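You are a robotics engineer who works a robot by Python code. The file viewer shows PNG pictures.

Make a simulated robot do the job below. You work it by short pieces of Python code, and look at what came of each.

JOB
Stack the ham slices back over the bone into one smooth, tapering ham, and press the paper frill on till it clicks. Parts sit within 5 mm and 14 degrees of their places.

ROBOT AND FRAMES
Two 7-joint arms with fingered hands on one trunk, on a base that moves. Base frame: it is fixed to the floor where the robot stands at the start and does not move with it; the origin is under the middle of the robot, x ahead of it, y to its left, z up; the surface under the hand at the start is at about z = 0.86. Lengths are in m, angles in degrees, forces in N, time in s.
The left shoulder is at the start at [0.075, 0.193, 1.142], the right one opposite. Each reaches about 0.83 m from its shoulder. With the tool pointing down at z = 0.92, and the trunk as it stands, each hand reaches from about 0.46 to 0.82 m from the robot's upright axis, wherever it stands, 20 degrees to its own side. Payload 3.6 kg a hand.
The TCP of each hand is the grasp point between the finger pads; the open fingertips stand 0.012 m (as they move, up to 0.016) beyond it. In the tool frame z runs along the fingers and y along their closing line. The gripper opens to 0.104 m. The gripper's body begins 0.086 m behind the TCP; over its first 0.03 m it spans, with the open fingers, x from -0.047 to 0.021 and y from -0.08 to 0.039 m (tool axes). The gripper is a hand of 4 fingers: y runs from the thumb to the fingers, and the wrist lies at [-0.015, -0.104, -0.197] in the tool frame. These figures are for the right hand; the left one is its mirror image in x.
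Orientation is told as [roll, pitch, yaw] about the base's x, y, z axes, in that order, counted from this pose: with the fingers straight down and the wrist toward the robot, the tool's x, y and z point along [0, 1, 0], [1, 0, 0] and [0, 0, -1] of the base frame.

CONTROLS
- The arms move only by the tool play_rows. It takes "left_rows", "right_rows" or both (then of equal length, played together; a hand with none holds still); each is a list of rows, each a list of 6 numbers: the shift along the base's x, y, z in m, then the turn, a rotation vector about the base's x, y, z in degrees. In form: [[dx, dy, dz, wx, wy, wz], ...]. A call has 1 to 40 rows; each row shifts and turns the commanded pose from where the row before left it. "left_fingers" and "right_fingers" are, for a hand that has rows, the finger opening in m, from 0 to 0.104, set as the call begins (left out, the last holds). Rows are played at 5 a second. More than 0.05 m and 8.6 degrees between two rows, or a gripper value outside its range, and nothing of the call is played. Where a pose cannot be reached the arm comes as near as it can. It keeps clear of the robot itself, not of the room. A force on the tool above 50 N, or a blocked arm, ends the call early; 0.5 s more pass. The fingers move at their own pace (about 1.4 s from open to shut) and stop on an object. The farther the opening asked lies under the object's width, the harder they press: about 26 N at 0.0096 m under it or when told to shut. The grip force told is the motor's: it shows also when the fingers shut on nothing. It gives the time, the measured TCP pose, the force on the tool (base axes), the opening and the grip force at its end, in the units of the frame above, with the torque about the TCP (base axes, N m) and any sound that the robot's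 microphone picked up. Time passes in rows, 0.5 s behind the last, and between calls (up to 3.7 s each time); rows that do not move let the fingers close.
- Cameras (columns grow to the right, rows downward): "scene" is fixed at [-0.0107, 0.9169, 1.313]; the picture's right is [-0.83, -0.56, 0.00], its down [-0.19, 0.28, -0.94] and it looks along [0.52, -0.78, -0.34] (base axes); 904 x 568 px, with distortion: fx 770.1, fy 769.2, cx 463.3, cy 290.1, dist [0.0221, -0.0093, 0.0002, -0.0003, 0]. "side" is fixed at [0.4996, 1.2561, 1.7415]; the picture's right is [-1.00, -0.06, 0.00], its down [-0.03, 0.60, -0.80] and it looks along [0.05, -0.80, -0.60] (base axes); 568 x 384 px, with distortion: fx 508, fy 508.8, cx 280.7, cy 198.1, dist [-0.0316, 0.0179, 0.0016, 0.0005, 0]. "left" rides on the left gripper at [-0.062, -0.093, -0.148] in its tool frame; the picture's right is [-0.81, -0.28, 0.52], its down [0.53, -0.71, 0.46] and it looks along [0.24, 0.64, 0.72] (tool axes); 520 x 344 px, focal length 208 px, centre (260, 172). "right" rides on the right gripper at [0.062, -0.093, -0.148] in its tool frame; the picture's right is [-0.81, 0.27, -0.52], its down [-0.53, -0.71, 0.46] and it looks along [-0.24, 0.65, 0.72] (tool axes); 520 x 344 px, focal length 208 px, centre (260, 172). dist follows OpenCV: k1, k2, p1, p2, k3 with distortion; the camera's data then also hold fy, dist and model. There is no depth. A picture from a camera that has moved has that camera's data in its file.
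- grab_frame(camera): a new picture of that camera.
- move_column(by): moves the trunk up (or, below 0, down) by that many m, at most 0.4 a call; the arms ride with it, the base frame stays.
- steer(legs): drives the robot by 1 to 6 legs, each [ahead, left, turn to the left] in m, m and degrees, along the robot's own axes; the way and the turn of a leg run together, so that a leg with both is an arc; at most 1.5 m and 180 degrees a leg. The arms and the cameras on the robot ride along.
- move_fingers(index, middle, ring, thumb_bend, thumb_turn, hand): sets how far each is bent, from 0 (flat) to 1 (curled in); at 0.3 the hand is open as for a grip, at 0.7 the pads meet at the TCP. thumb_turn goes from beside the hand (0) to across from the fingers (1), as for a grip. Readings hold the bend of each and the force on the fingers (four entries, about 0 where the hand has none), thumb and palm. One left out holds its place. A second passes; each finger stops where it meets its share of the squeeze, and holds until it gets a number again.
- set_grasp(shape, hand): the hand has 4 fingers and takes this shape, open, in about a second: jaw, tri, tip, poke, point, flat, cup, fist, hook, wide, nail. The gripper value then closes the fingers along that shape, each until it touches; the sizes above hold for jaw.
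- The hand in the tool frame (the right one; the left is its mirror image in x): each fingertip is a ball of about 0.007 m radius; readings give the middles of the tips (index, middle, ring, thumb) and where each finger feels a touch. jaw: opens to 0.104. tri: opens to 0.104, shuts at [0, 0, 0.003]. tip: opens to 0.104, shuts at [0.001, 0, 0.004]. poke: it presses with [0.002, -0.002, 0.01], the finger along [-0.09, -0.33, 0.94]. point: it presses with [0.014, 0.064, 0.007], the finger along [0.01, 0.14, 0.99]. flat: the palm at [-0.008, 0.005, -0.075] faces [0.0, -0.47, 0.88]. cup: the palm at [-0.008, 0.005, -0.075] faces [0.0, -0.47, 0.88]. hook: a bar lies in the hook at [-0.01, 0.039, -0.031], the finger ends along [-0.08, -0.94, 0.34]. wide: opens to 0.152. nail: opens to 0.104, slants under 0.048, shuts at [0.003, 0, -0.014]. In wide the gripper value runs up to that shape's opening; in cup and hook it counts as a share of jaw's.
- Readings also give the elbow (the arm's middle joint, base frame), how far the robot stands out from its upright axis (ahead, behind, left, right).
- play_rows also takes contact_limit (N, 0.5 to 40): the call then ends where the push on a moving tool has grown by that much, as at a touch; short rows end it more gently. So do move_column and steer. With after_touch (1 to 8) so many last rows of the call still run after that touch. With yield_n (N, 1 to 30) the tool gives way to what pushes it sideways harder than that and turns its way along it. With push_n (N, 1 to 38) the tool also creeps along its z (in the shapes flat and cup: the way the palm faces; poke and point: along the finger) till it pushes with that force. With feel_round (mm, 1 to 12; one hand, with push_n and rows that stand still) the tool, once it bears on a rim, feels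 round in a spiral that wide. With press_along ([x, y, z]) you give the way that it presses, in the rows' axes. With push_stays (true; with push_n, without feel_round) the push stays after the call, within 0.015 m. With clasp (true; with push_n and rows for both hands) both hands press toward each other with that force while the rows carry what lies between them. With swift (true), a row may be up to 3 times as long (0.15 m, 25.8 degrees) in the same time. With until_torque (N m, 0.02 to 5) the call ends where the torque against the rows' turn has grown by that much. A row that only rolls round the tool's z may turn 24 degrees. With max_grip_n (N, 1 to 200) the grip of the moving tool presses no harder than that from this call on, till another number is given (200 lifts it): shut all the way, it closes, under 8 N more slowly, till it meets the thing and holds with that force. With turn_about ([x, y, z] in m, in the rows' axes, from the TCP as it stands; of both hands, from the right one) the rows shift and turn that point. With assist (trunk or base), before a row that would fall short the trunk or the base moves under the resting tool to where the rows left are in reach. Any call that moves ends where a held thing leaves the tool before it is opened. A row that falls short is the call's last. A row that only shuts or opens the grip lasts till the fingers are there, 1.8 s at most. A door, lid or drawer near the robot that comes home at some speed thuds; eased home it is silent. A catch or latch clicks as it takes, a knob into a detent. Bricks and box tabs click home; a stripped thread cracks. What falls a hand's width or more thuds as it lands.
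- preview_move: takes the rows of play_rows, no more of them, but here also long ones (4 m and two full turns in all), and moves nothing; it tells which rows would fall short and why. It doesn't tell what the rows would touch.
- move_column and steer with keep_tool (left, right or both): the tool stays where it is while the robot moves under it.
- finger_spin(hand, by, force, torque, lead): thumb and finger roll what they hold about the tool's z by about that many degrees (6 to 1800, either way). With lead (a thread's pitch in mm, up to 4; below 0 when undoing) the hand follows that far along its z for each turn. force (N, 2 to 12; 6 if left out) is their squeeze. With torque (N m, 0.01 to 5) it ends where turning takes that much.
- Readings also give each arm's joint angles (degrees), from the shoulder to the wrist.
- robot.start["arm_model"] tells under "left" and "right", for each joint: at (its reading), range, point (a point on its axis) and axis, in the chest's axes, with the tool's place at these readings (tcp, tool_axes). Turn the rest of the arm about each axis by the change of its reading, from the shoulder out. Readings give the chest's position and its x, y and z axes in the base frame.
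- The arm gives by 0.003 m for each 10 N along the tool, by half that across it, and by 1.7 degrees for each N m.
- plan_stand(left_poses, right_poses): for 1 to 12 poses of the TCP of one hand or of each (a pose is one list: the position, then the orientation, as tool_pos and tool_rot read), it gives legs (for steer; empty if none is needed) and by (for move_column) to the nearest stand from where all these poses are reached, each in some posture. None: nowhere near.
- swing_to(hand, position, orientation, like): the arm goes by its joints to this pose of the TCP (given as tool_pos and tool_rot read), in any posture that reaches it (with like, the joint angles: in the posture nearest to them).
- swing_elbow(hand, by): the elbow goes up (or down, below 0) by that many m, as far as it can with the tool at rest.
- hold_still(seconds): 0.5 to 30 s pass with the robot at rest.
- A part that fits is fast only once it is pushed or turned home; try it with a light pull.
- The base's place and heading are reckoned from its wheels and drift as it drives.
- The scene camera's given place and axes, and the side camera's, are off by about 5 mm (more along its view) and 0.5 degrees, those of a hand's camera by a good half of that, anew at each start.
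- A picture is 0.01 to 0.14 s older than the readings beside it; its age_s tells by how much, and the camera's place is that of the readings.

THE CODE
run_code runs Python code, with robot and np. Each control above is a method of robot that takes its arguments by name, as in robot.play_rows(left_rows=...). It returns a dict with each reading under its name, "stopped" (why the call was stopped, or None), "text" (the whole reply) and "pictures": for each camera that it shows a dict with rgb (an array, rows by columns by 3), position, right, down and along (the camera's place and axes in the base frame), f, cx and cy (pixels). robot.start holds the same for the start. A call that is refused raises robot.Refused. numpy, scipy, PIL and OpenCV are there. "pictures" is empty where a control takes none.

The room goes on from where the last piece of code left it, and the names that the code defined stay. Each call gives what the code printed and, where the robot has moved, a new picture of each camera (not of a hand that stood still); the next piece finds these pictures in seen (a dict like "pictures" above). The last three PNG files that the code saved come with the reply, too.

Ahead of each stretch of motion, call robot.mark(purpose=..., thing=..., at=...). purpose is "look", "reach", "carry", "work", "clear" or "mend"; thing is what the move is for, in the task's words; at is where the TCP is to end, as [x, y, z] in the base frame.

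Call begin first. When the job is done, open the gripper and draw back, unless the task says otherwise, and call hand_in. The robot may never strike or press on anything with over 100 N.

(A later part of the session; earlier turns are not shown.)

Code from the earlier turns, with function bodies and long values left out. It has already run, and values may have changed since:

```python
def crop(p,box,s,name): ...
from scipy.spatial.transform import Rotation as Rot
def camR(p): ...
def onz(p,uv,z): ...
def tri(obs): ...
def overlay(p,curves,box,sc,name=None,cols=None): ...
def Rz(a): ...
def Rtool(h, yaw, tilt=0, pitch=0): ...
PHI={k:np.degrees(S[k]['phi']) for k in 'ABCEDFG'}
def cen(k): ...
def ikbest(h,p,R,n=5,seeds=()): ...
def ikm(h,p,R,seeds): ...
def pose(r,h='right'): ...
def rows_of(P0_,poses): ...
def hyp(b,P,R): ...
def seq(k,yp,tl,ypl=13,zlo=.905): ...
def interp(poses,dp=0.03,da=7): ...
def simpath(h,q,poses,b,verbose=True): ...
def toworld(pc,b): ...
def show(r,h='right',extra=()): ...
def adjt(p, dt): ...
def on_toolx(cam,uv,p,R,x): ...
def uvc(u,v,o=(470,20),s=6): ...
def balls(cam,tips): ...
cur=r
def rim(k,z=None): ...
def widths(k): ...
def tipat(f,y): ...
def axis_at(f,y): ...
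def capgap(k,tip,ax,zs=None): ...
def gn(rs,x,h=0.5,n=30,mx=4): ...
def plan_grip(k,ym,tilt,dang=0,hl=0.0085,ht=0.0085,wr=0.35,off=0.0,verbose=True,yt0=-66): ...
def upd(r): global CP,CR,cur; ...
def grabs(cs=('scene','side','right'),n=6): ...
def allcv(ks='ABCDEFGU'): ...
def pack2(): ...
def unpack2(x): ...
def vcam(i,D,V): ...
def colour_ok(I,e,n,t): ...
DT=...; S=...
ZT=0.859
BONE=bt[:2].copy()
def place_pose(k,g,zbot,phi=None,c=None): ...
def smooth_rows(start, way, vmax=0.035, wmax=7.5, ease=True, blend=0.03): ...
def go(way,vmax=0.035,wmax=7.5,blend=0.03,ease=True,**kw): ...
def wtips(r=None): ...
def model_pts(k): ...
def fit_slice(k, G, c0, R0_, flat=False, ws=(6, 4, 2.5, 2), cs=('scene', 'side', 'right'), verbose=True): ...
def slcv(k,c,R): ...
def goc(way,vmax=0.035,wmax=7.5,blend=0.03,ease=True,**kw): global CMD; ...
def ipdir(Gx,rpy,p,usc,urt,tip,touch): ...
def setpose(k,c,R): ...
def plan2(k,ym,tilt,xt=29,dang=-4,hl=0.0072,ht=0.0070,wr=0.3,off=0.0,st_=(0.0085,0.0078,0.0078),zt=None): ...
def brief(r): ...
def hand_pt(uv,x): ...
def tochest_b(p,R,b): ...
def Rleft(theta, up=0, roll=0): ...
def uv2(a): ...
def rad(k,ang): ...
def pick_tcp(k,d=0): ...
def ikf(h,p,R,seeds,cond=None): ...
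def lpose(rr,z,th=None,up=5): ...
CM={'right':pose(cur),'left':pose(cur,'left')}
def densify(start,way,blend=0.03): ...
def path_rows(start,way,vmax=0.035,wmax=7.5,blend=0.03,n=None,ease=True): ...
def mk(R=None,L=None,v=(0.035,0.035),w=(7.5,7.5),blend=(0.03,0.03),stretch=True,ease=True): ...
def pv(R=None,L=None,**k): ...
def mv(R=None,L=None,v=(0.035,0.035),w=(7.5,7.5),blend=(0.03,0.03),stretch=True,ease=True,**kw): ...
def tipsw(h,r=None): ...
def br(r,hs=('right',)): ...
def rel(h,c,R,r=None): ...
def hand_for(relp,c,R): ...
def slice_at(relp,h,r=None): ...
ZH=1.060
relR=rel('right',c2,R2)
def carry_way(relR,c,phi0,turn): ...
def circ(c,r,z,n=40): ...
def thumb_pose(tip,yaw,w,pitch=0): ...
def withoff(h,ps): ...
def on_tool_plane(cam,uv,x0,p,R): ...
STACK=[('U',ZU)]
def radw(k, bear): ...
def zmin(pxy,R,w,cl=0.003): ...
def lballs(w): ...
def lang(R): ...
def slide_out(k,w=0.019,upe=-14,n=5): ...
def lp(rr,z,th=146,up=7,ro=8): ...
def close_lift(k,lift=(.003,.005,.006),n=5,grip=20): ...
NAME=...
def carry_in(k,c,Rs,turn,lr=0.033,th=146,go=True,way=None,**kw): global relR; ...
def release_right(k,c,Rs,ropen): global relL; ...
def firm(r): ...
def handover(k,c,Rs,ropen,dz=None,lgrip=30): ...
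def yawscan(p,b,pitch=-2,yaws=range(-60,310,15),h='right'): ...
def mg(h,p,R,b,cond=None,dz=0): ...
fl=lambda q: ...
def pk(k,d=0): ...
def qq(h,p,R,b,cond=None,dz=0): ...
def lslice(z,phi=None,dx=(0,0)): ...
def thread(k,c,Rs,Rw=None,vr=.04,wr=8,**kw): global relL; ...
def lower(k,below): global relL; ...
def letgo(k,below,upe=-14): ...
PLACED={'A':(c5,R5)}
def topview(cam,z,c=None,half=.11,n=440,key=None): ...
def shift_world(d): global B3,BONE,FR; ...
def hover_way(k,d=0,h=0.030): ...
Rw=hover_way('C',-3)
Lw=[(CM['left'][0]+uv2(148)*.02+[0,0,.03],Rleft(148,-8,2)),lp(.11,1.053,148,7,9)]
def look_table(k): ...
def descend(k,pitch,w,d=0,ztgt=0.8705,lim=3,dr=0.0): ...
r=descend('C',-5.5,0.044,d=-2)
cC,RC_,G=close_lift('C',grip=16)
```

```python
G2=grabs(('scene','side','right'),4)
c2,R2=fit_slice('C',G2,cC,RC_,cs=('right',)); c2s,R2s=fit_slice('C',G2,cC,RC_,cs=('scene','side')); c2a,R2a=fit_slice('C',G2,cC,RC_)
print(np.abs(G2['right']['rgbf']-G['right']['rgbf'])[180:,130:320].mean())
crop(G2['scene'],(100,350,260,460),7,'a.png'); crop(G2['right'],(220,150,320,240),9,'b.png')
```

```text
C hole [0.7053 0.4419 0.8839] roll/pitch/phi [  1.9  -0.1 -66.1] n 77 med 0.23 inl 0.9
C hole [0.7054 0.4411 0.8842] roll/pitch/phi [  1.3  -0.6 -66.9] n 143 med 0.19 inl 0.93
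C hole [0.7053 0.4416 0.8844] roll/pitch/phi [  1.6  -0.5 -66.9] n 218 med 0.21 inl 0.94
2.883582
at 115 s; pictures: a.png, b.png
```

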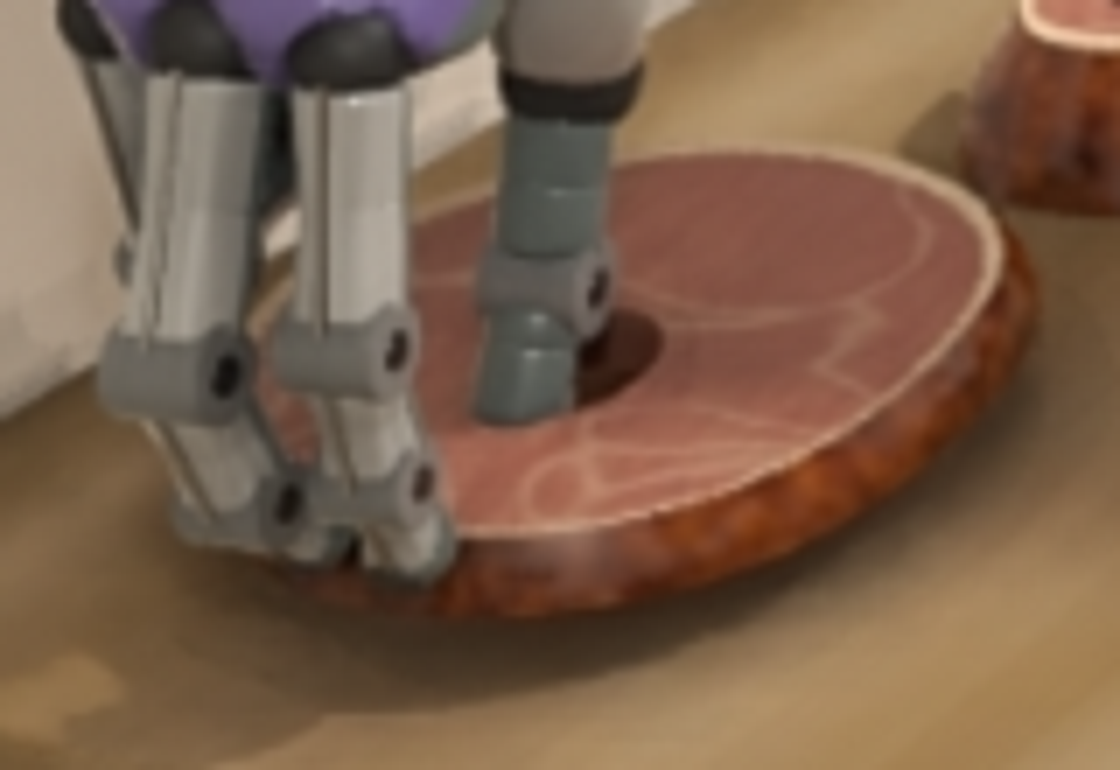

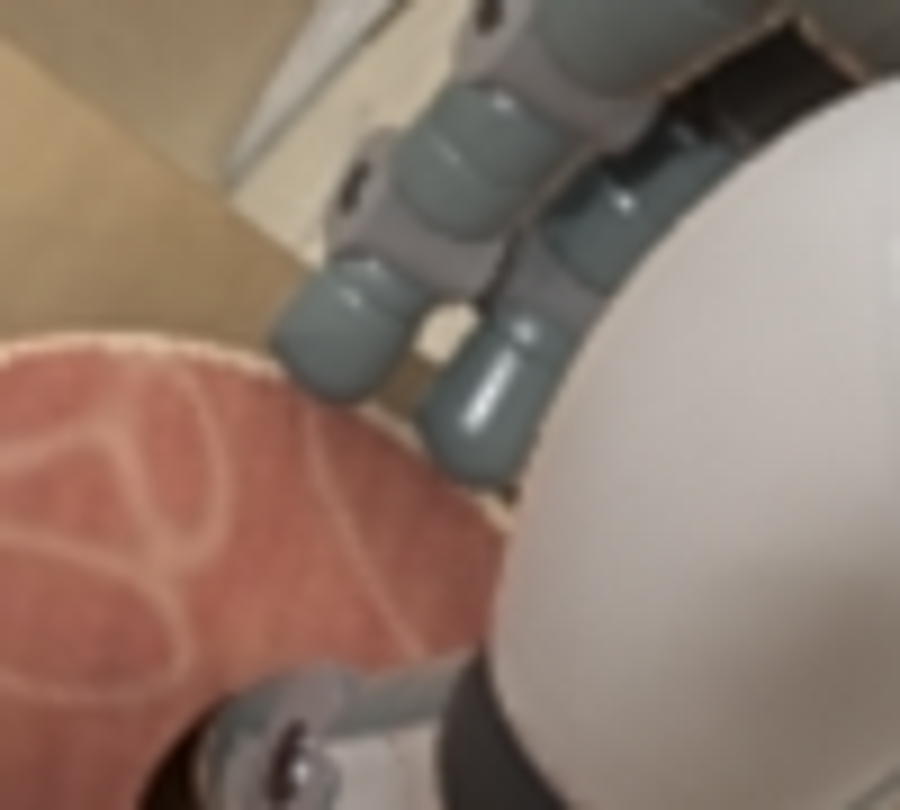

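```python
PT=-82
def carry_in(k,c,Rs,turn,lr=0.033,th=146,way=None,split=0,lz=1.054,v=.028,ro=9,**kw):
    global relR
    relR=rel('right',c,Rs); phi0=np.degrees(np.arctan2(Rs[1,0],Rs[0,0]))
    Rw=way(relR,c,phi0,turn) if way else carry_way(relR,c,phi0,turn)
    rr=mk(R=Rw,v=(v,.03),w=(6.5,6),blend=(.05,.02))['right_rows']
    Lw=withoff('left',[lp(.085,lz,th,7,ro),lp(lr,lz,th,7,ro)])
    lr_=mk(L=Lw,v=(.03,.022),w=(7,6))['left_rows']
    z=[[0.]*6]; n=len(rr)+len(lr_)-2; RR=rr+z*(n-len(rr)); LL=z*(n-len(lr_))+lr_
    t=robot.preview_move(right_rows=RR,left_rows=LL)['text']; print(n,[l for l in t.split('\n') if 'fingertips' not in l])
    if 'short' in t: return None
    robot.mark(purpose='carry',thing=NAME[k],at=[float(v) for v in Rw[-1][0]])
    if split:
        r=upd(robot.play_rows(right_rows=RR[:split])); CM['right']=pose(r,'right')
        if r['stopped']: br(r); return None
        G=grabs(('right',),3); c1,R1=fit_slice(k,G,*slice_at(relR,'right'),cs=('right',)); r1=rel('right',c1,R1)
        dp=(r1[0]-relR[0])*1e3; da=np.degrees(Rot.from_matrix(r1[1]@relR[1].T).as_rotvec()); print('creep',np.round(dp,1),np.round(da,1))
        if abs(dp[2])>1.2 or np.abs(da).max()>3: br(r); return None
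    r=upd(robot.play_rows(right_rows=RR[split:],left_rows=LL[split:],**kw)); CM['right']=Rw[-1]; CM['left']=Lw[-1]; br(r,('right','left'))
    if r['stopped']: CM['right']=pose(r,'right'); CM['left']=pose(r,'left'); return None
    G=grabs(('scene','side','left','right'),3)
    c,Rs=fit_slice(k,G,*slice_at(relR,'right'),cs=('scene','side','right','left'))
    overlay(adjt(G['scene'],DT['scene']),slcv(k,c,Rs),(380,220,620,420),4,'a.png')
    return c,Rs
out=carry_in('C',c2,R2,PT+66.1,split=3,v=.025,th=146)
```

```text
22 ['every row is in reach']
C hole [0.6848 0.4364 0.9377] roll/pitch/phi [ -1.7  -0.2 -67.5] n 70 med 0.21 inl 0.87
creep [-2.6  0.6 -1.3] [0.2 1.7 0.2]
t 116.5 stopped None
R [0.6695, 0.4704, 0.9407] [1.6, -5.2, 108.4] F [0.2, -0.5, -1.2]  T [0.05, 0.04, 0.03]
  w 0.0255 grip 16.5 ff [7.2, 6.0, 0.0, 0.1, 13.9, 0.0] tips [[9.4, 19.7, 5.1], [-9.2, 19.8, 3.8], [-25.1, -4.3, -65.5], [-0.9, -22.9, 2.7]]
  touch [[7.5, 15.9, 6.3], [-7.2, 16.0, 9.3], None, [-2.4, -17.5, 2.9]]
  tip z [0.9377 0.9385 1.0048 0.9359] elbow [0.5831, 0.1114, 1.1382] q [119.7, 46.9, -92.1, 46.6, 124.5, -59.6, -51.8]
at 116 s; pictures: scene, right, side
```

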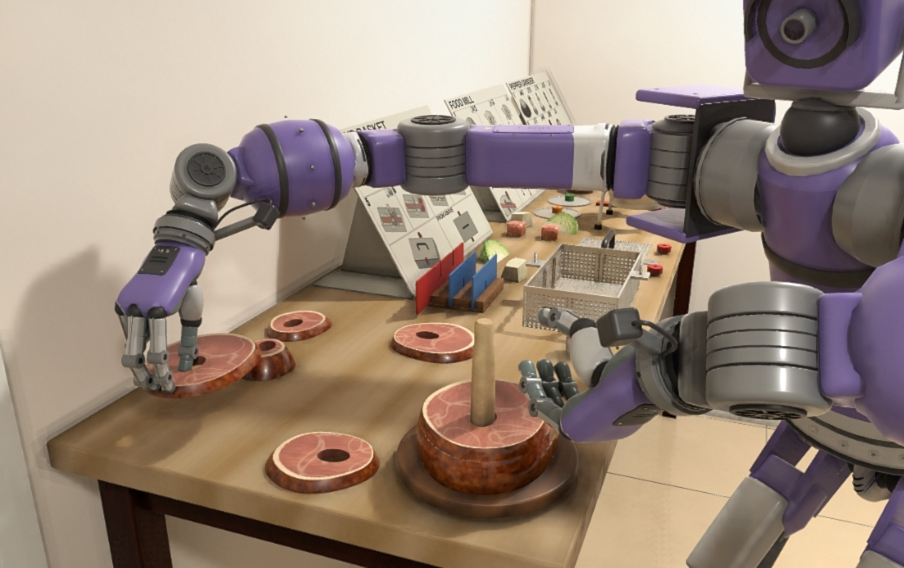

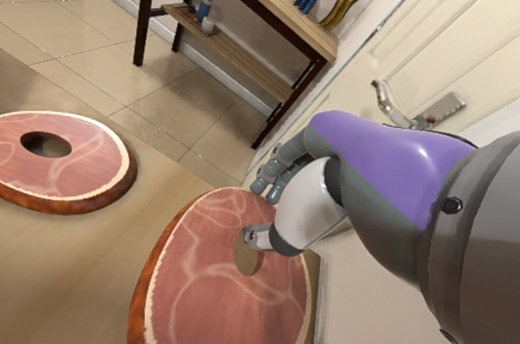

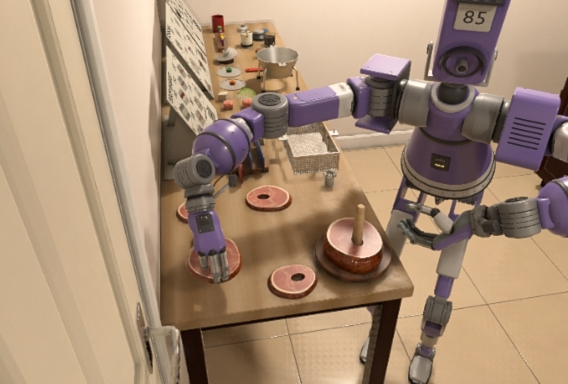

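```python
def incam(g,c,R): M=camR(g); return M@(c-g['position']),M@R
G3=grabs(('scene','side','right'),4)
c3,R3=fit_slice('C',G3,*slice_at(relR,'right'),cs=('right',))
a=incam(G2['right'],c2,R2); b=incam(G3['right'],c3,R3)
print((b[0]-a[0])*1e3,np.degrees(Rot.from_matrix(b[1]@a[1].T).as_rotvec()))
def tool_from_cam(g,h='right'):
    return None
p,R=pose(cur,'right'); print('cam in tool',R.T@(G3['right']['position']-p))
d=np.stack([G2['right']['rgb'][...,1],G3['right']['rgb'][...,1],G3['right']['rgb'][...,1]],-1); crop(d,(120,150,340,344),4,'a.png')
```

```text
C hole [0.6848 0.4365 0.9377] roll/pitch/phi [ -1.7  -0.1 -67.5] n 70 med 0.22 inl 0.87
[ 0.6938  0.0446 -0.8394] [ 0.2596 -1.0438  1.1938]
cam in tool [ 0.0605 -0.0922 -0.1486]
at 116 s; pictures: a.png
```

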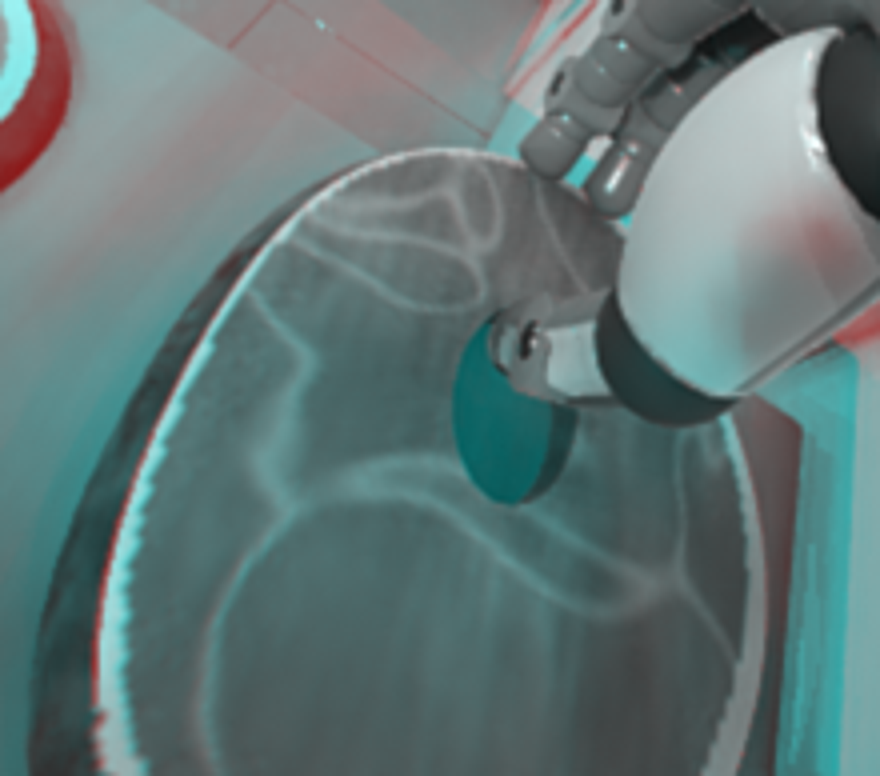

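```python
def way_direct(relR,c,phi0,turn):
    c=np.array(c); e=np.array([*BONE,ZH]); d=np.linalg.norm((e-c)[:2]); f=max(0.0,1-0.13/d); mid=c+(e-c)*f; mid[2]=ZH+0.002
    return [hand_for(relR,mid,Rz(phi0+turn*.65)),hand_for(relR,e,Rz(phi0+turn))]
out=carry_in('C',c3,R3,PT+67.5,way=way_direct,v=.025,th=146)
```

```text
19 ['every row is in reach']
t 120.8 stopped stopped in row 19 (right hand): the held thing left the tool; the commanded pose is now the measured one
R [0.3562, 0.3721, 1.0619] [0.2, -5.6, 94.0] F [-0.1, 0.4, -0.8]  T [-0.03, -0.02, 0.01]
  w 0.0039 grip 0.1 ff [0.1, 0.0, 0.0, 0.0, 0.0, 0.0] tips [[8.0, 9.6, 4.4], [-8.5, 10.4, 4.1], [-24.4, -7.0, -55.7], [-0.1, -9.6, 3.4]]
  tip z [1.0585 1.0588 1.1166 1.0576] elbow [0.5901, 0.0505, 1.2366] q [149.8, 54.6, -99.5, 130.9, 78.8, -62.7, 55.7]
L [0.3251, 0.3579, 1.0518] [-128.7, 78.6, 18.0] F [-0.4, -0.6, 0.7]  T [0.0, -0.01, -0.04]
  w 0.0344 grip 0.1 ff [0.1, 0.0, 0.0, 0.0, 0.0, 0.0] tips [[-6.3, 24.7, 4.5], [10.9, 23.6, 3.3], [27.0, 25.0, 0.1], [-0.4, -25.0, 4.0]]
  tip z [1.0291 1.0274 1.0231 1.0769] elbow [-0.146, 0.4275, 1.192] q [-44.7, 134.2, 69.5, 116.6, 146.5, -28.7, 109.1]
at 121 s; pictures: scene, right, left, side
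```

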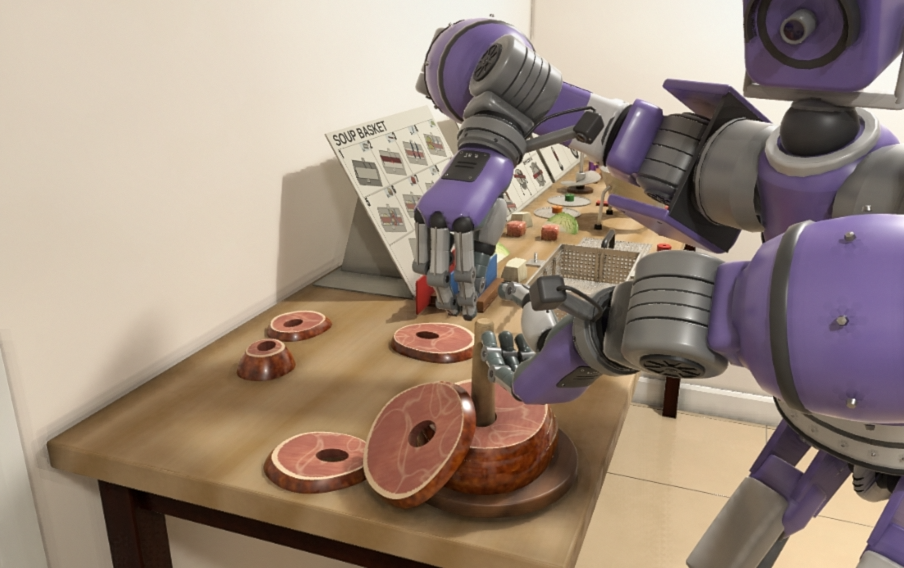

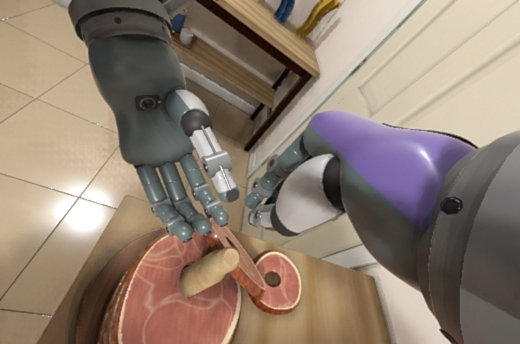

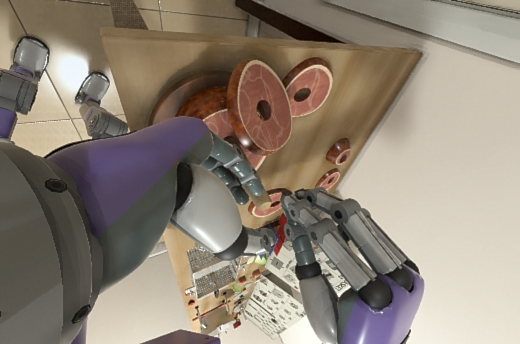

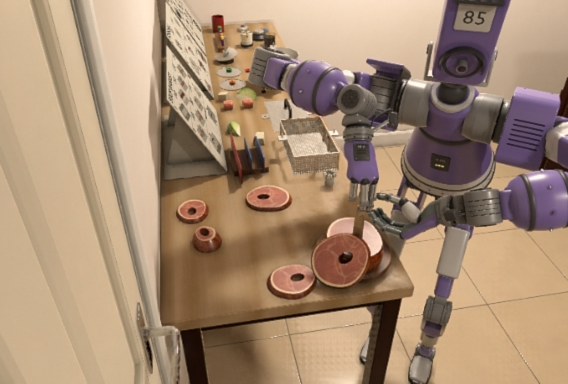

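```python
print(r['text'][-600:] if False else cur['text'][:1500])
G=grabs(('scene','side','left','right'),4)
crop(G['scene'],(240,300,620,560),4,'a.png'); crop(G['left'],(140,10,400,230),5,'b.png'); crop(G['side'],(250,180,430,320),7,'c.png')
```

```text
time: 120.8
left_tool_pos: [0.3251, 0.3579, 1.0518]
left_tool_rot: [-128.7, 78.6, 18.0]
left_contact_force: [-0.4, -0.6, 0.7]
left_ft_torque: [0.0, -0.01, -0.04]
left_gripper_width: 0.0344
left_grasp_force: 0.1
left_shape: jaw
left_bend: [0.57, 0.57, 0.57, 0.57, 1.0]
left_finger forces: [0.1, 0.0, 0.0, 0.0, 0.0, 0.0]
left_fingertips: [[-0.0063, 0.0247, 0.0045], [0.0109, 0.0236, 0.0033], [0.027, 0.025, 0.0001], [-0.0004, -0.025, 0.004]]
left_joint angles: [-44.7, 134.2, 69.5, 116.6, 146.5, -28.7, 109.1]
left_elbow: [-0.146, 0.4275, 1.192]
right_tool_pos: [0.3562, 0.3721, 1.0619]
right_tool_rot: [0.2, -5.6, 94.0]
right_contact_force: [-0.1, 0.4, -0.8]
right_ft_torque: [-0.03, -0.02, 0.01]
right_gripper_width: 0.0039
right_grasp_force: 0.1
right_shape: tri
right_bend: [0.67, 0.68, 0.95, 0.68, 1.0]
right_finger forces: [0.1, 0.0, 0.0, 0.0, 0.0, 0.0]
right_fingertips: [[0.008, 0.0096, 0.0044], [-0.0085, 0.0104, 0.0041], [-0.0244, -0.007, -0.0557], [-0.0001, -0.0096, 0.0034]]
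right_joint angles: [149.8, 54.6, -99.5, 130.9, 78.8, -62.7, 55.7]
right_elbow: [0.5901, 0.0505, 1.2366]
left joints allow a turn about the tool's z of: [140.0, -60.0]
right joints allow a turn about the tool's z of: [140.0, -210.0]
trunk travel left (down, up): [-0.373, 0.163]
robot x, y, heading: [0.0919, -0.0119, 66.2]
stands out: [0.526, 0.267, 0.468, 0.496]
chest position: [0.1165, 0.0419, 1.1501]
chest axes: [[0.3479, 0.791, -0.5033], [-0.9154, 0.4025, -0.0001], [0.2025, 0.4608, 0.8641]]
stopped in row 1
at 121 s; pictures: a.png, b.png, c.png
```

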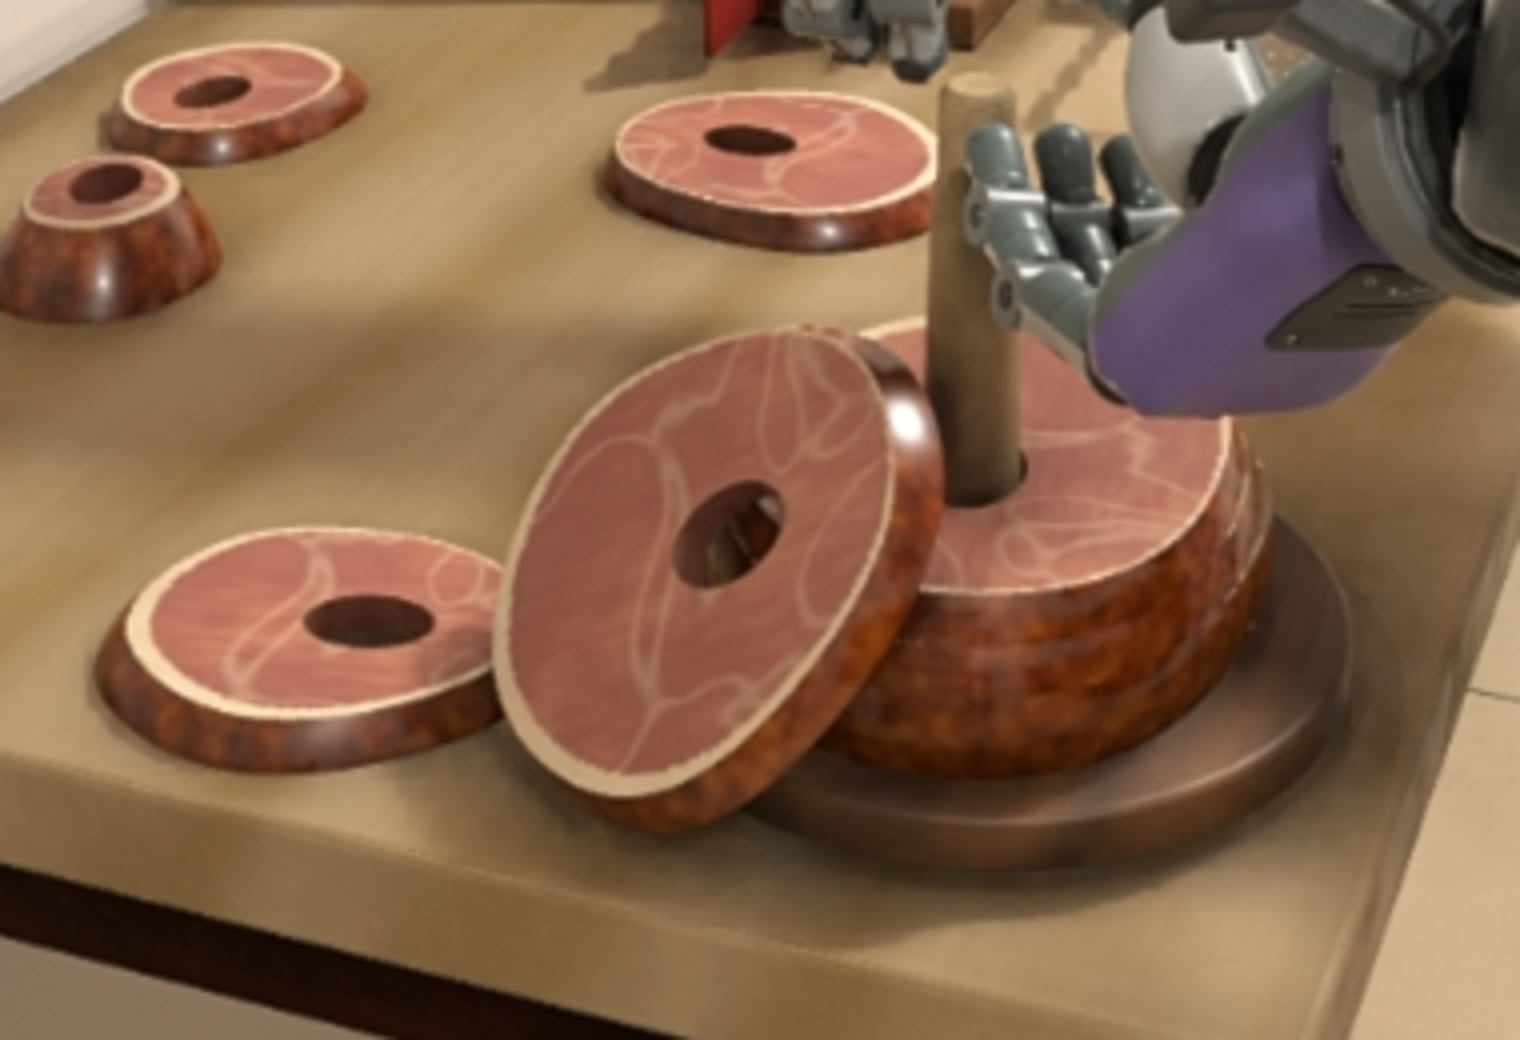

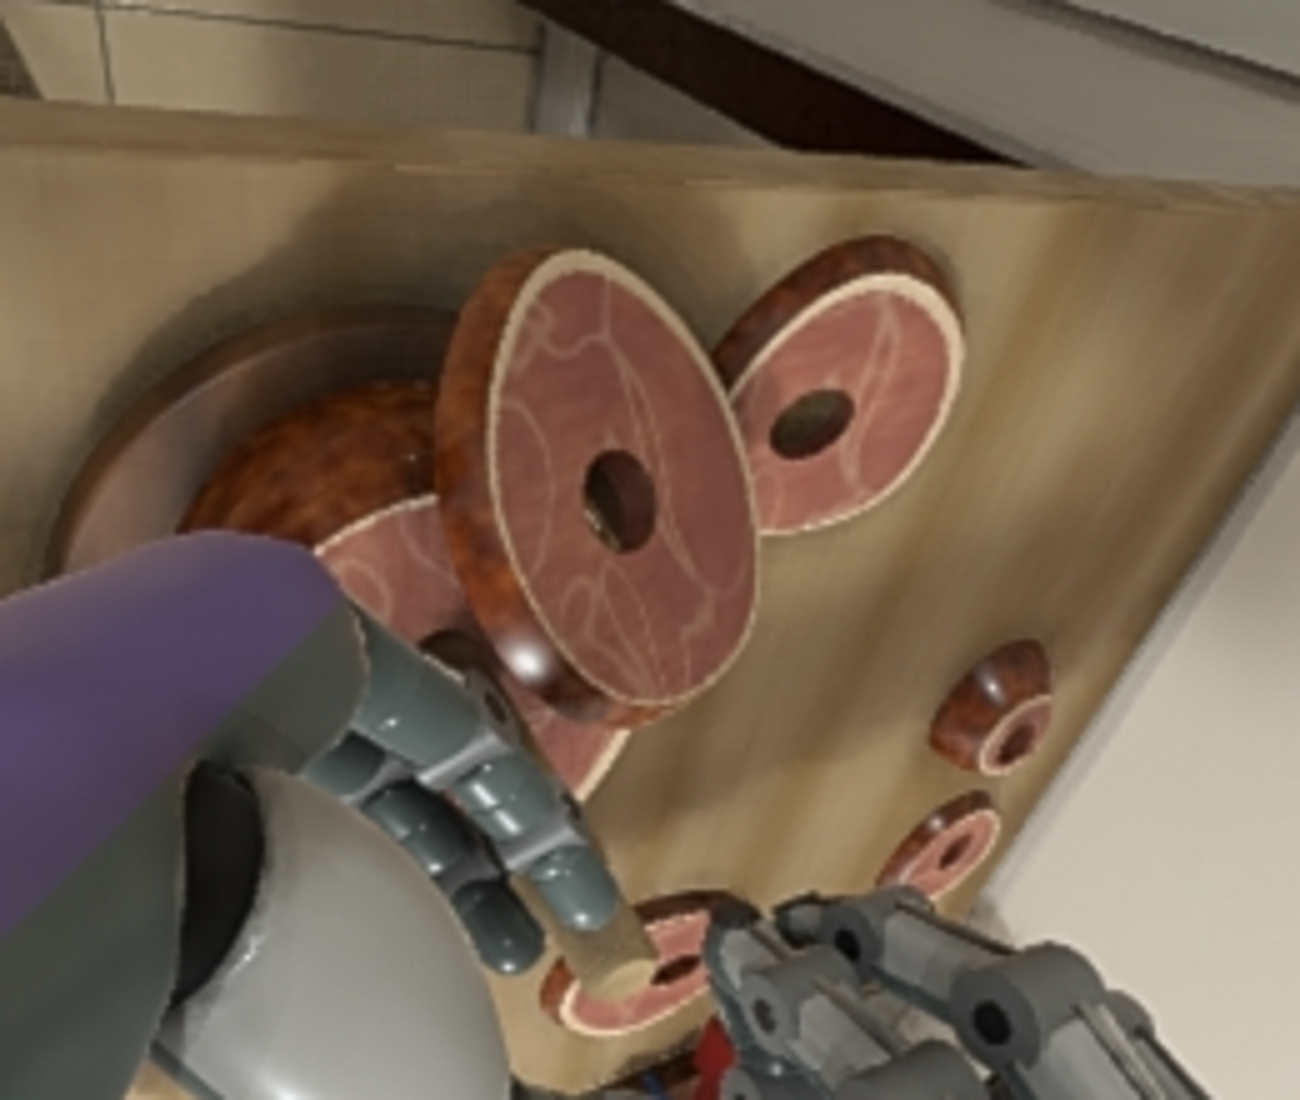

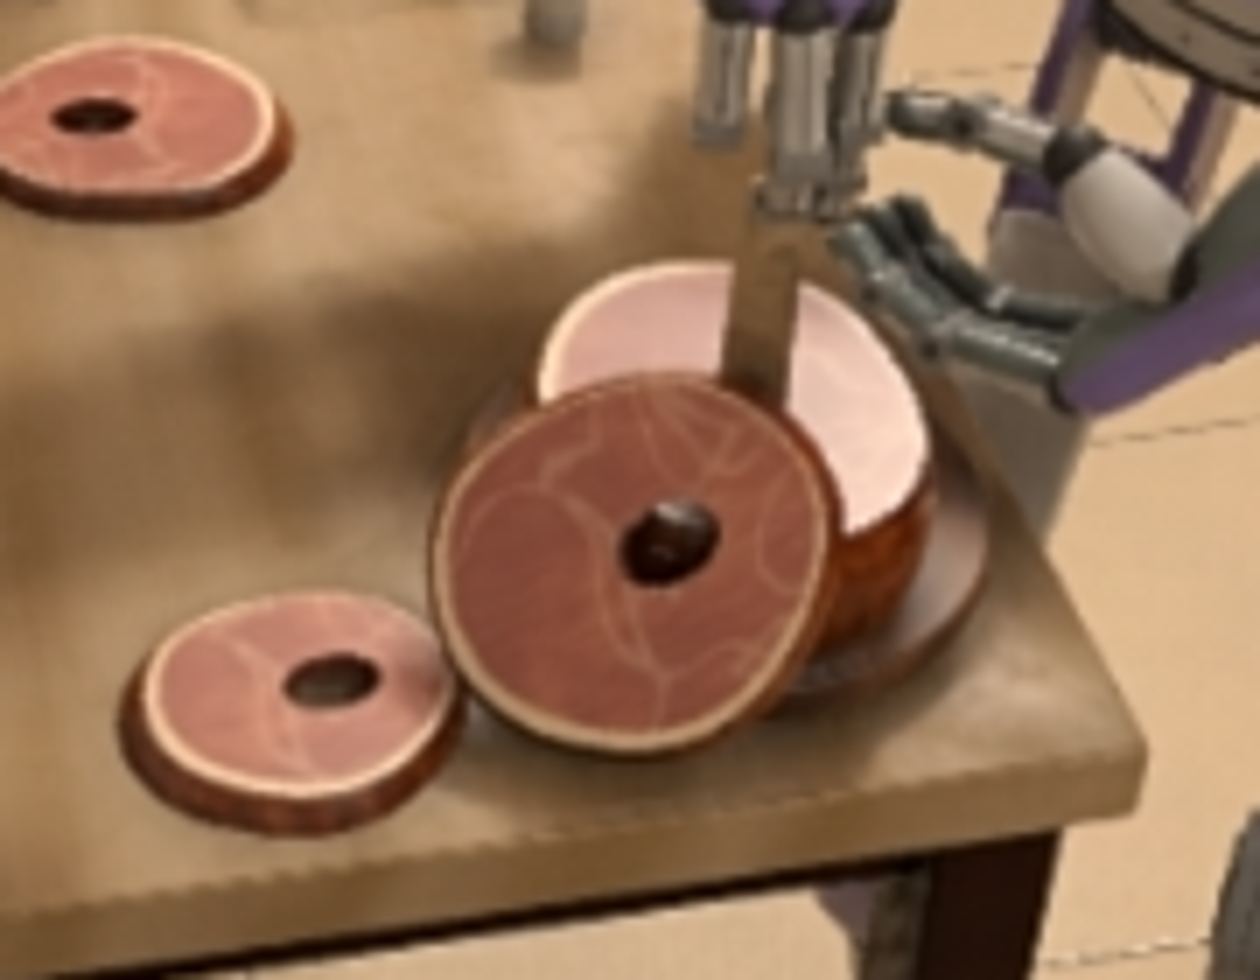

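```python
Cs={c:adjt(G[c],DT[c]) for c in G}
hc,res=tri([(Cs['scene'],np.array([729,533])/4+[240,300]-.375),(Cs['left'],np.array([620,500])/5+[140,10]-.4),(Cs['side'],np.array([670,542])/7+[250,180]-.43)]); print(hc,res)
yj,res=tri([(Cs['scene'],np.array([655,700])/4+[240,300]-.375),(Cs['left'],np.array([605,335])/5+[140,10]-.4),(Cs['side'],np.array([660,672])/7+[250,180]-.43)]); print(yj,res)
y2,res=tri([(Cs['scene'],np.array([657,440])/4+[240,300]-.375),(Cs['left'],np.array([712,595])/5+[140,10]-.4),(Cs['side'],np.array([540,482])/7+[250,180]-.43)]); print(y2,res)
n=np.cross(y2-hc,yj-hc); n/=np.linalg.norm(n); print(n)
best=None
for a in range(20,100,15):
    e1=(y2-hc)/np.linalg.norm(y2-hc); x=Rot.from_rotvec(n*np.radians(a)).apply(e1); R_=np.c_[x,np.cross(n,x),n]
    cC,RC_=fit_slice('C',G,hc,R_,cs=('scene','side','left'),ws=(10,8,6,4,2.5,2))
fit_slice('B',G,*PLACED['B'],flat=True,cs=('scene','side','right')); fit_slice('D',G,[*S['D']['c'],.8712],Rz(PHI['D']),flat=True,cs=('scene','side','left')); print(PLACED['B'][0],S['D']['c'],PHI['D'])
```

```text
[0.3882 0.3971 0.9286] [array([ 0.3, -0. ]), array([0.3, 0.4]), array([0.1, 0.3])]
[0.3892 0.4259 0.8962] [array([0.1, 0.5]), array([0.9, 1.5]), array([0.5, 0.6])]
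[0.4307 0.3736 0.9312] [array([-1.1, -1.1]), array([-0.8,  0.3]), array([0.1, 0.3])]
[0.3458 0.6959 0.6294]
C hole [0.389  0.3969 0.928 ] roll/pitch/phi [-42.1  30.7   5.4] n 320 med 0.27 inl 0.95
C hole [0.389  0.3969 0.928 ] roll/pitch/phi [-42.1  30.7   5.4] n 320 med 0.27 inl 0.95
C hole [0.389  0.3969 0.928 ] roll/pitch/phi [-42.1  30.6   5.4] n 320 med 0.26 inl 0.95
C hole [0.389  0.3969 0.928 ] roll/pitch/phi [-42.1  30.6   5.3] n 321 med 0.26 inl 0.95
C hole [0.389  0.3969 0.928 ] roll/pitch/phi [-42.1  30.6   5.3] n 320 med 0.26 inl 0.95
C hole [0.389  0.3969 0.928 ] roll/pitch/phi [-42.1  30.7   5.4] n 322 med 0.25 inl 0.95
B hole [0.3579 0.3349 0.9275] roll/pitch/phi [ -0.2  -0.1 -66.1] n 185 med 0.28 inl 0.85
D hole [0.498  0.4113 0.8719] roll/pitch/phi [ 0. -0. 24.] n 331 med 0.2 inl 0.96
[0.358  0.3352 0.9275] [0.4971 0.4098] 23.642427492804185
at 121 s; pictures: none, as the robot has not moved
```

```python
n_=RC_[:,2]; up_=np.array([0,0,1])-n_*n_[2]; up_/=np.linalg.norm(up_); h_=np.cross(n_,up_)
print('n',n_,'up',up_,'h',h_,'up-slope slice angle',np.degrees(np.arctan2(up_@RC_[:,1],up_@RC_[:,0]))%360)
A_=np.array([0.21,0.43,ZT]); B_=np.array([0.79,0.555,ZT])
ln=[A_+(B_-A_)*t for t in np.linspace(0,1,30)]
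overlay(Cs['scene'],[np.array(ln)],(30,400,620,568),3,'a.png'); overlay(Cs['side'],[np.array(ln)],(150,250,430,350),6,'b.png'); overlay(Cs['left'],[np.array(ln)],(80,10,440,90),4.5,'c.png')
b=tuple(cur['robot x, y, heading'])
print('left at bone',[(th,min(mg('left',*lp(.033,1.053,th),b),mg('left',*lp(.033,.985,th),b),mg('left',*lp(.07,.96,th,-14,0),b))) for th in range(100,181,10)])
```

```text
n [0.3143 0.7027 0.6383] up [-0.2606 -0.5826  0.7698] h [ 0.9128 -0.4083 -0.    ] up-slope slice angle 228.4822791585585
left at bone [(100, 16), (110, 20), (120, 24), (130, 27), (140, 28), (150, 13), (160, 14), (170, 6), (180, 0)]
at 121 s; pictures: a.png, b.png, c.png
```

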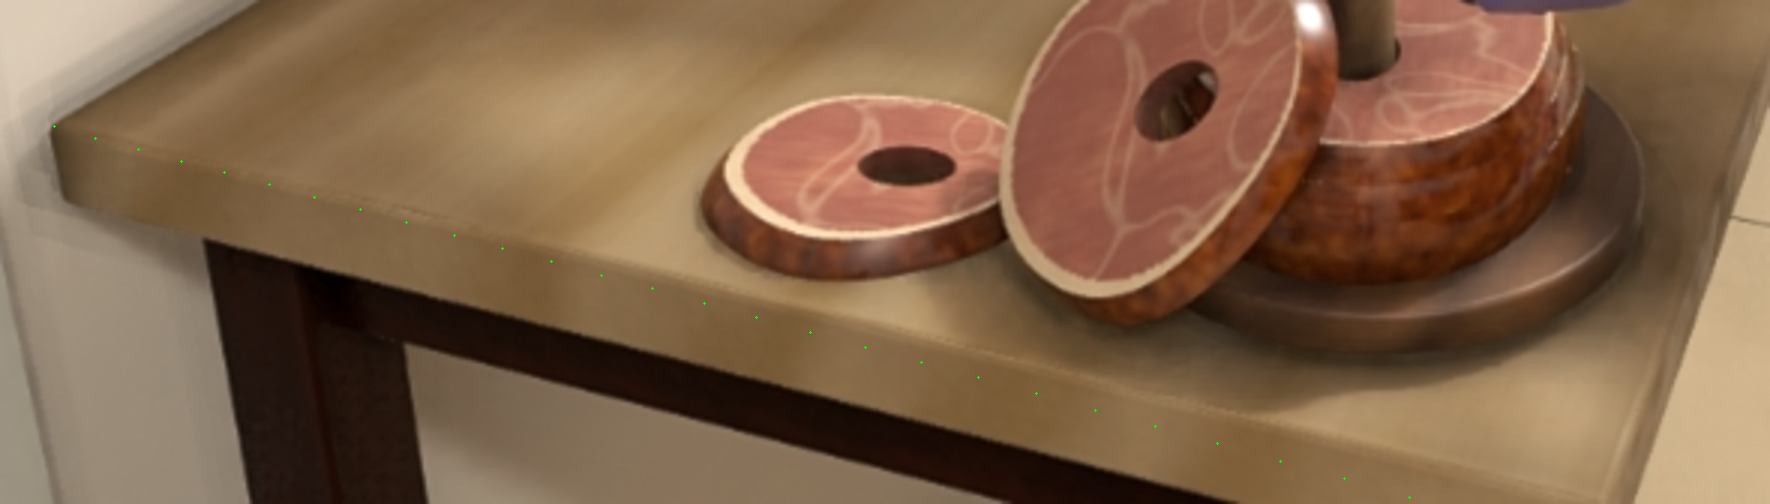

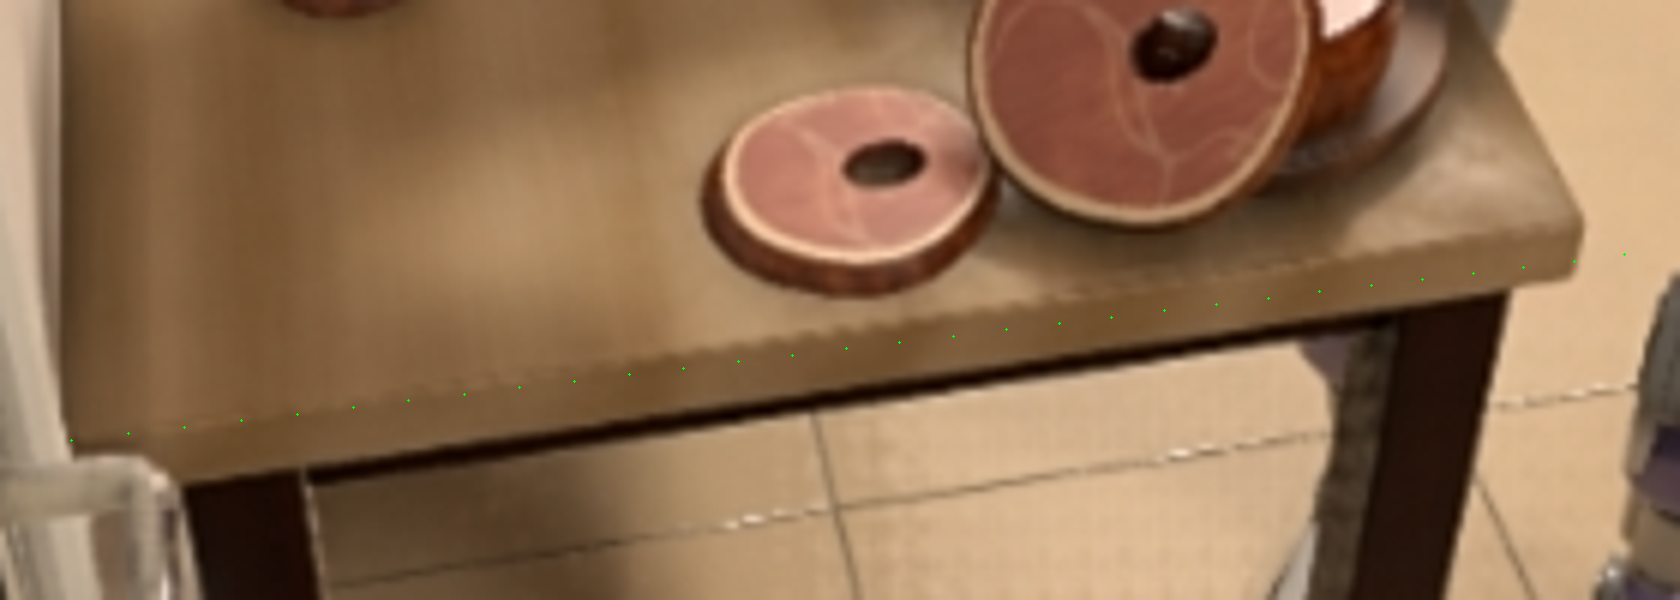

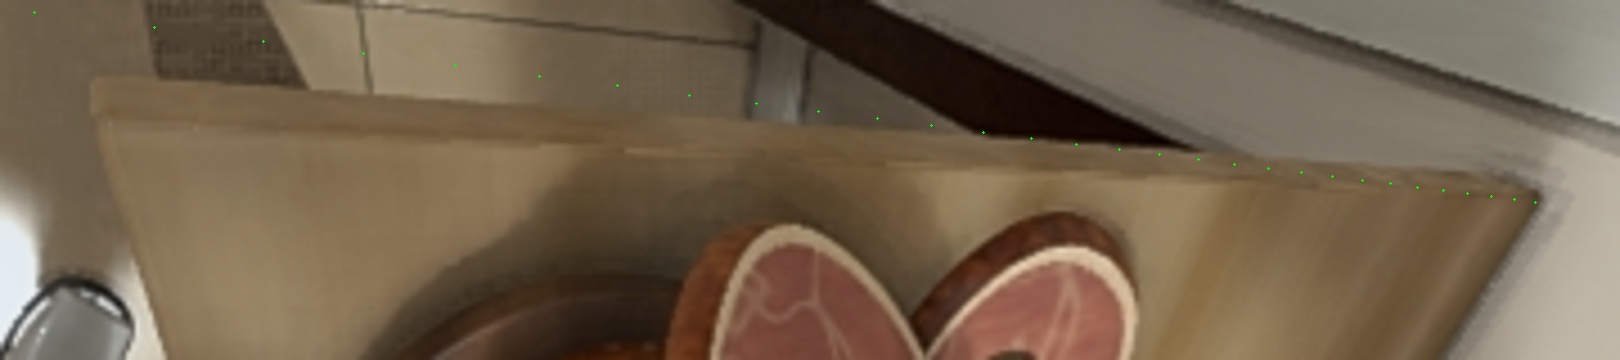

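```python
E_=[]
for c,o,s,pts in (('scene',(30,400),3,[(55,125),(440,213),(1030,358),(1590,497)]),('side',(150,250),6,[(70,440),(690,340),(1090,290),(1580,222)]),('left',(80,10),4.5,[(100,120),(630,150),(1100,178),(1535,200)])):
    X=onz(Cs[c],(np.array(pts)+.5)/s+o-.5,ZT); print(c,np.round(X[:,:2],4).tolist()); E_+=list(X[:,:2])
E_=np.array(E_); m,k0=np.polyfit(E_[:,0],E_[:,1],1); print(m,k0,np.degrees(np.arctan(m)),np.round((E_[:,1]-m*E_[:,0]-k0)*1e3,1))
EN=uv2(np.degrees(np.arctan(m))+90); ED=k0*EN[1]   # outward normal and offset of the left edge
def hballs(w,shape='tri',hand='left'):
    ty=w/2+0.007; d=ty-0.0105; out=[]; ch=[]
    xs={'tri':(-.009,.009),'jaw':(-.005,.011,.027),'tip':(0,)}[shape]; roots=(-.010,.012,.034)
    for x,x0 in zip(xs,roots):
        ch.append([(np.array([x,ty,0.004]),.007),(np.array([x,.0245+.8*d,-.007]),.009),(np.array([(x+x0)/2,.040+.55*d,-.026]),.0095),(np.array([x0,.034,-.078]),.011)])
    for x0 in roots[len(xs):]:
        ch.append([(np.array([x0-.009,-.006,-.058]),.007),(np.array([x0-.006,.012,-.043]),.009),(np.array([x0-.004,.030,-.036]),.0095),(np.array([x0,.034,-.078]),.011)])
    ch.append([(np.array([0,-ty,.003]),.007),(np.array([0,-.019-.8*d,-.016]),.010),(np.array([-.003,-.028-.5*d,-.045]),.011),(np.array([-.005,-.035,-.075]),.019),(np.array([0,-.04,-.11]),.024)])
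    ch.append([(np.array([-.005,.015,-.09]),.022),(np.array([.028,.015,-.09]),.022)])
    ch.append([(np.array([.012,-.01,-.11]),.034),(np.array([.015,-.06,-.16]),.036),(np.array([.015,-.104,-.197]),.048)])
    ch.append([(np.array([-.03,-.085,-.17]),.008),(np.array([-.062,-.093,-.152]),.018)])
    for c in ch:
        for (a,ra),(b,rb) in zip(c[:-1],c[1:]):
            for t in np.linspace(0,1,5): out.append(np.r_[a+(b-a)*t,ra+(rb-ra)*t])
    out=np.array(out)
    if hand=='right': out[:,0]*=-1
    return out
def clear_ham(X,rb):
    d=X[:,:2]-BONE; rr=np.linalg.norm(d,axis=1); be=np.degrees(np.arctan2(d[:,1],d[:,0]))
    def box(e,zt): dz=X[:,2]-zt; return np.where((e>0)&(dz>0),np.hypot(e,dz),np.maximum(e,dz))-rb
    a=np.radians(be+76); rbone=1/np.sqrt((np.cos(a)/.0168)**2+(np.sin(a)/.0118)**2)
    o={'bone':box(rr-rbone,1.032).min()}
    o['stack']=min(box(rr-np.array([radw(k,b) for b in be]),zt).min() for k,zt in STACK[1:])
    o['board']=box(np.linalg.norm(X[:,:2]-[.364,.3176],axis=1)-.103,.875).min()
    o['table']=box(X[:,:2]@EN[:2]-ED,ZT).min()
    return o
def grip_on(c,Rs,psi,rr,lat=0,up=7,ro=0,t=.0121):
    R=Rs@Rleft(psi,up,ro); p=c+Rs@(uv2(psi)*rr+uv2(psi+90)*lat+[0,0,-t/2]); return p,R
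for psi in (185,195,205,215):
  for rr in (.036,):
    p,R=grip_on(cC,RC_,psi,rr); hb=hballs(.026); X=p+hb[:,:3]@R.T
    print(psi,rr,np.round(p,3),{k:round(v*1e3) for k,v in clear_ham(X,hb[:,3]).items()},'reach',qq('left',p,R,b))
```

```text
scene [[0.7906, 0.5542], [0.6249, 0.5106], [0.4029, 0.4564], [0.2266, 0.4131]]
side [[0.7903, 0.555], [0.5686, 0.4941], [0.4178, 0.4603], [0.2246, 0.4139]]
left [[0.22, 0.4132], [0.3377, 0.4425], [0.5082, 0.4845], [0.7884, 0.5554]]
0.24875342854170024 0.3571121752152946 13.969001862281267 [ 0.5 -1.9 -0.9 -0.4  1.3 -4.5 -0.8  0.9  1.3  1.4  1.   2.1]
185 0.036 [0.358 0.388 0.944] {'bone': -1, 'stack': -17, 'board': 35, 'table': 51} reach ([98.0, 29.0, -69.0, 112.0, -97.0, 70.0, 52.0], 31, [-0.06, 0.43, 1.05])
195 0.036 [0.361 0.383 0.947] {'bone': -8, 'stack': -12, 'board': 40, 'table': 56} reach ([107.0, 24.0, -76.0, 112.0, -100.0, 74.0, 66.0], 31, [-0.03, 0.44, 1.08])
205 0.036 [0.365 0.379 0.95 ] {'bone': -18, 'stack': -9, 'board': 44, 'table': 60} reach ([114.0, 18.0, -82.0, 110.0, -101.0, 78.0, 77.0], 34, [0.0, 0.44, 1.11])
215 0.036 [0.37  0.376 0.951] {'bone': -21, 'stack': -6, 'board': 47, 'table': 63} reach ([120.0, 11.0, -87.0, 105.0, -99.0, 82.0, 86.0], 32, [0.04, 0.43, 1.14])
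at 121 s; pictures: none, as the robot has not moved
```

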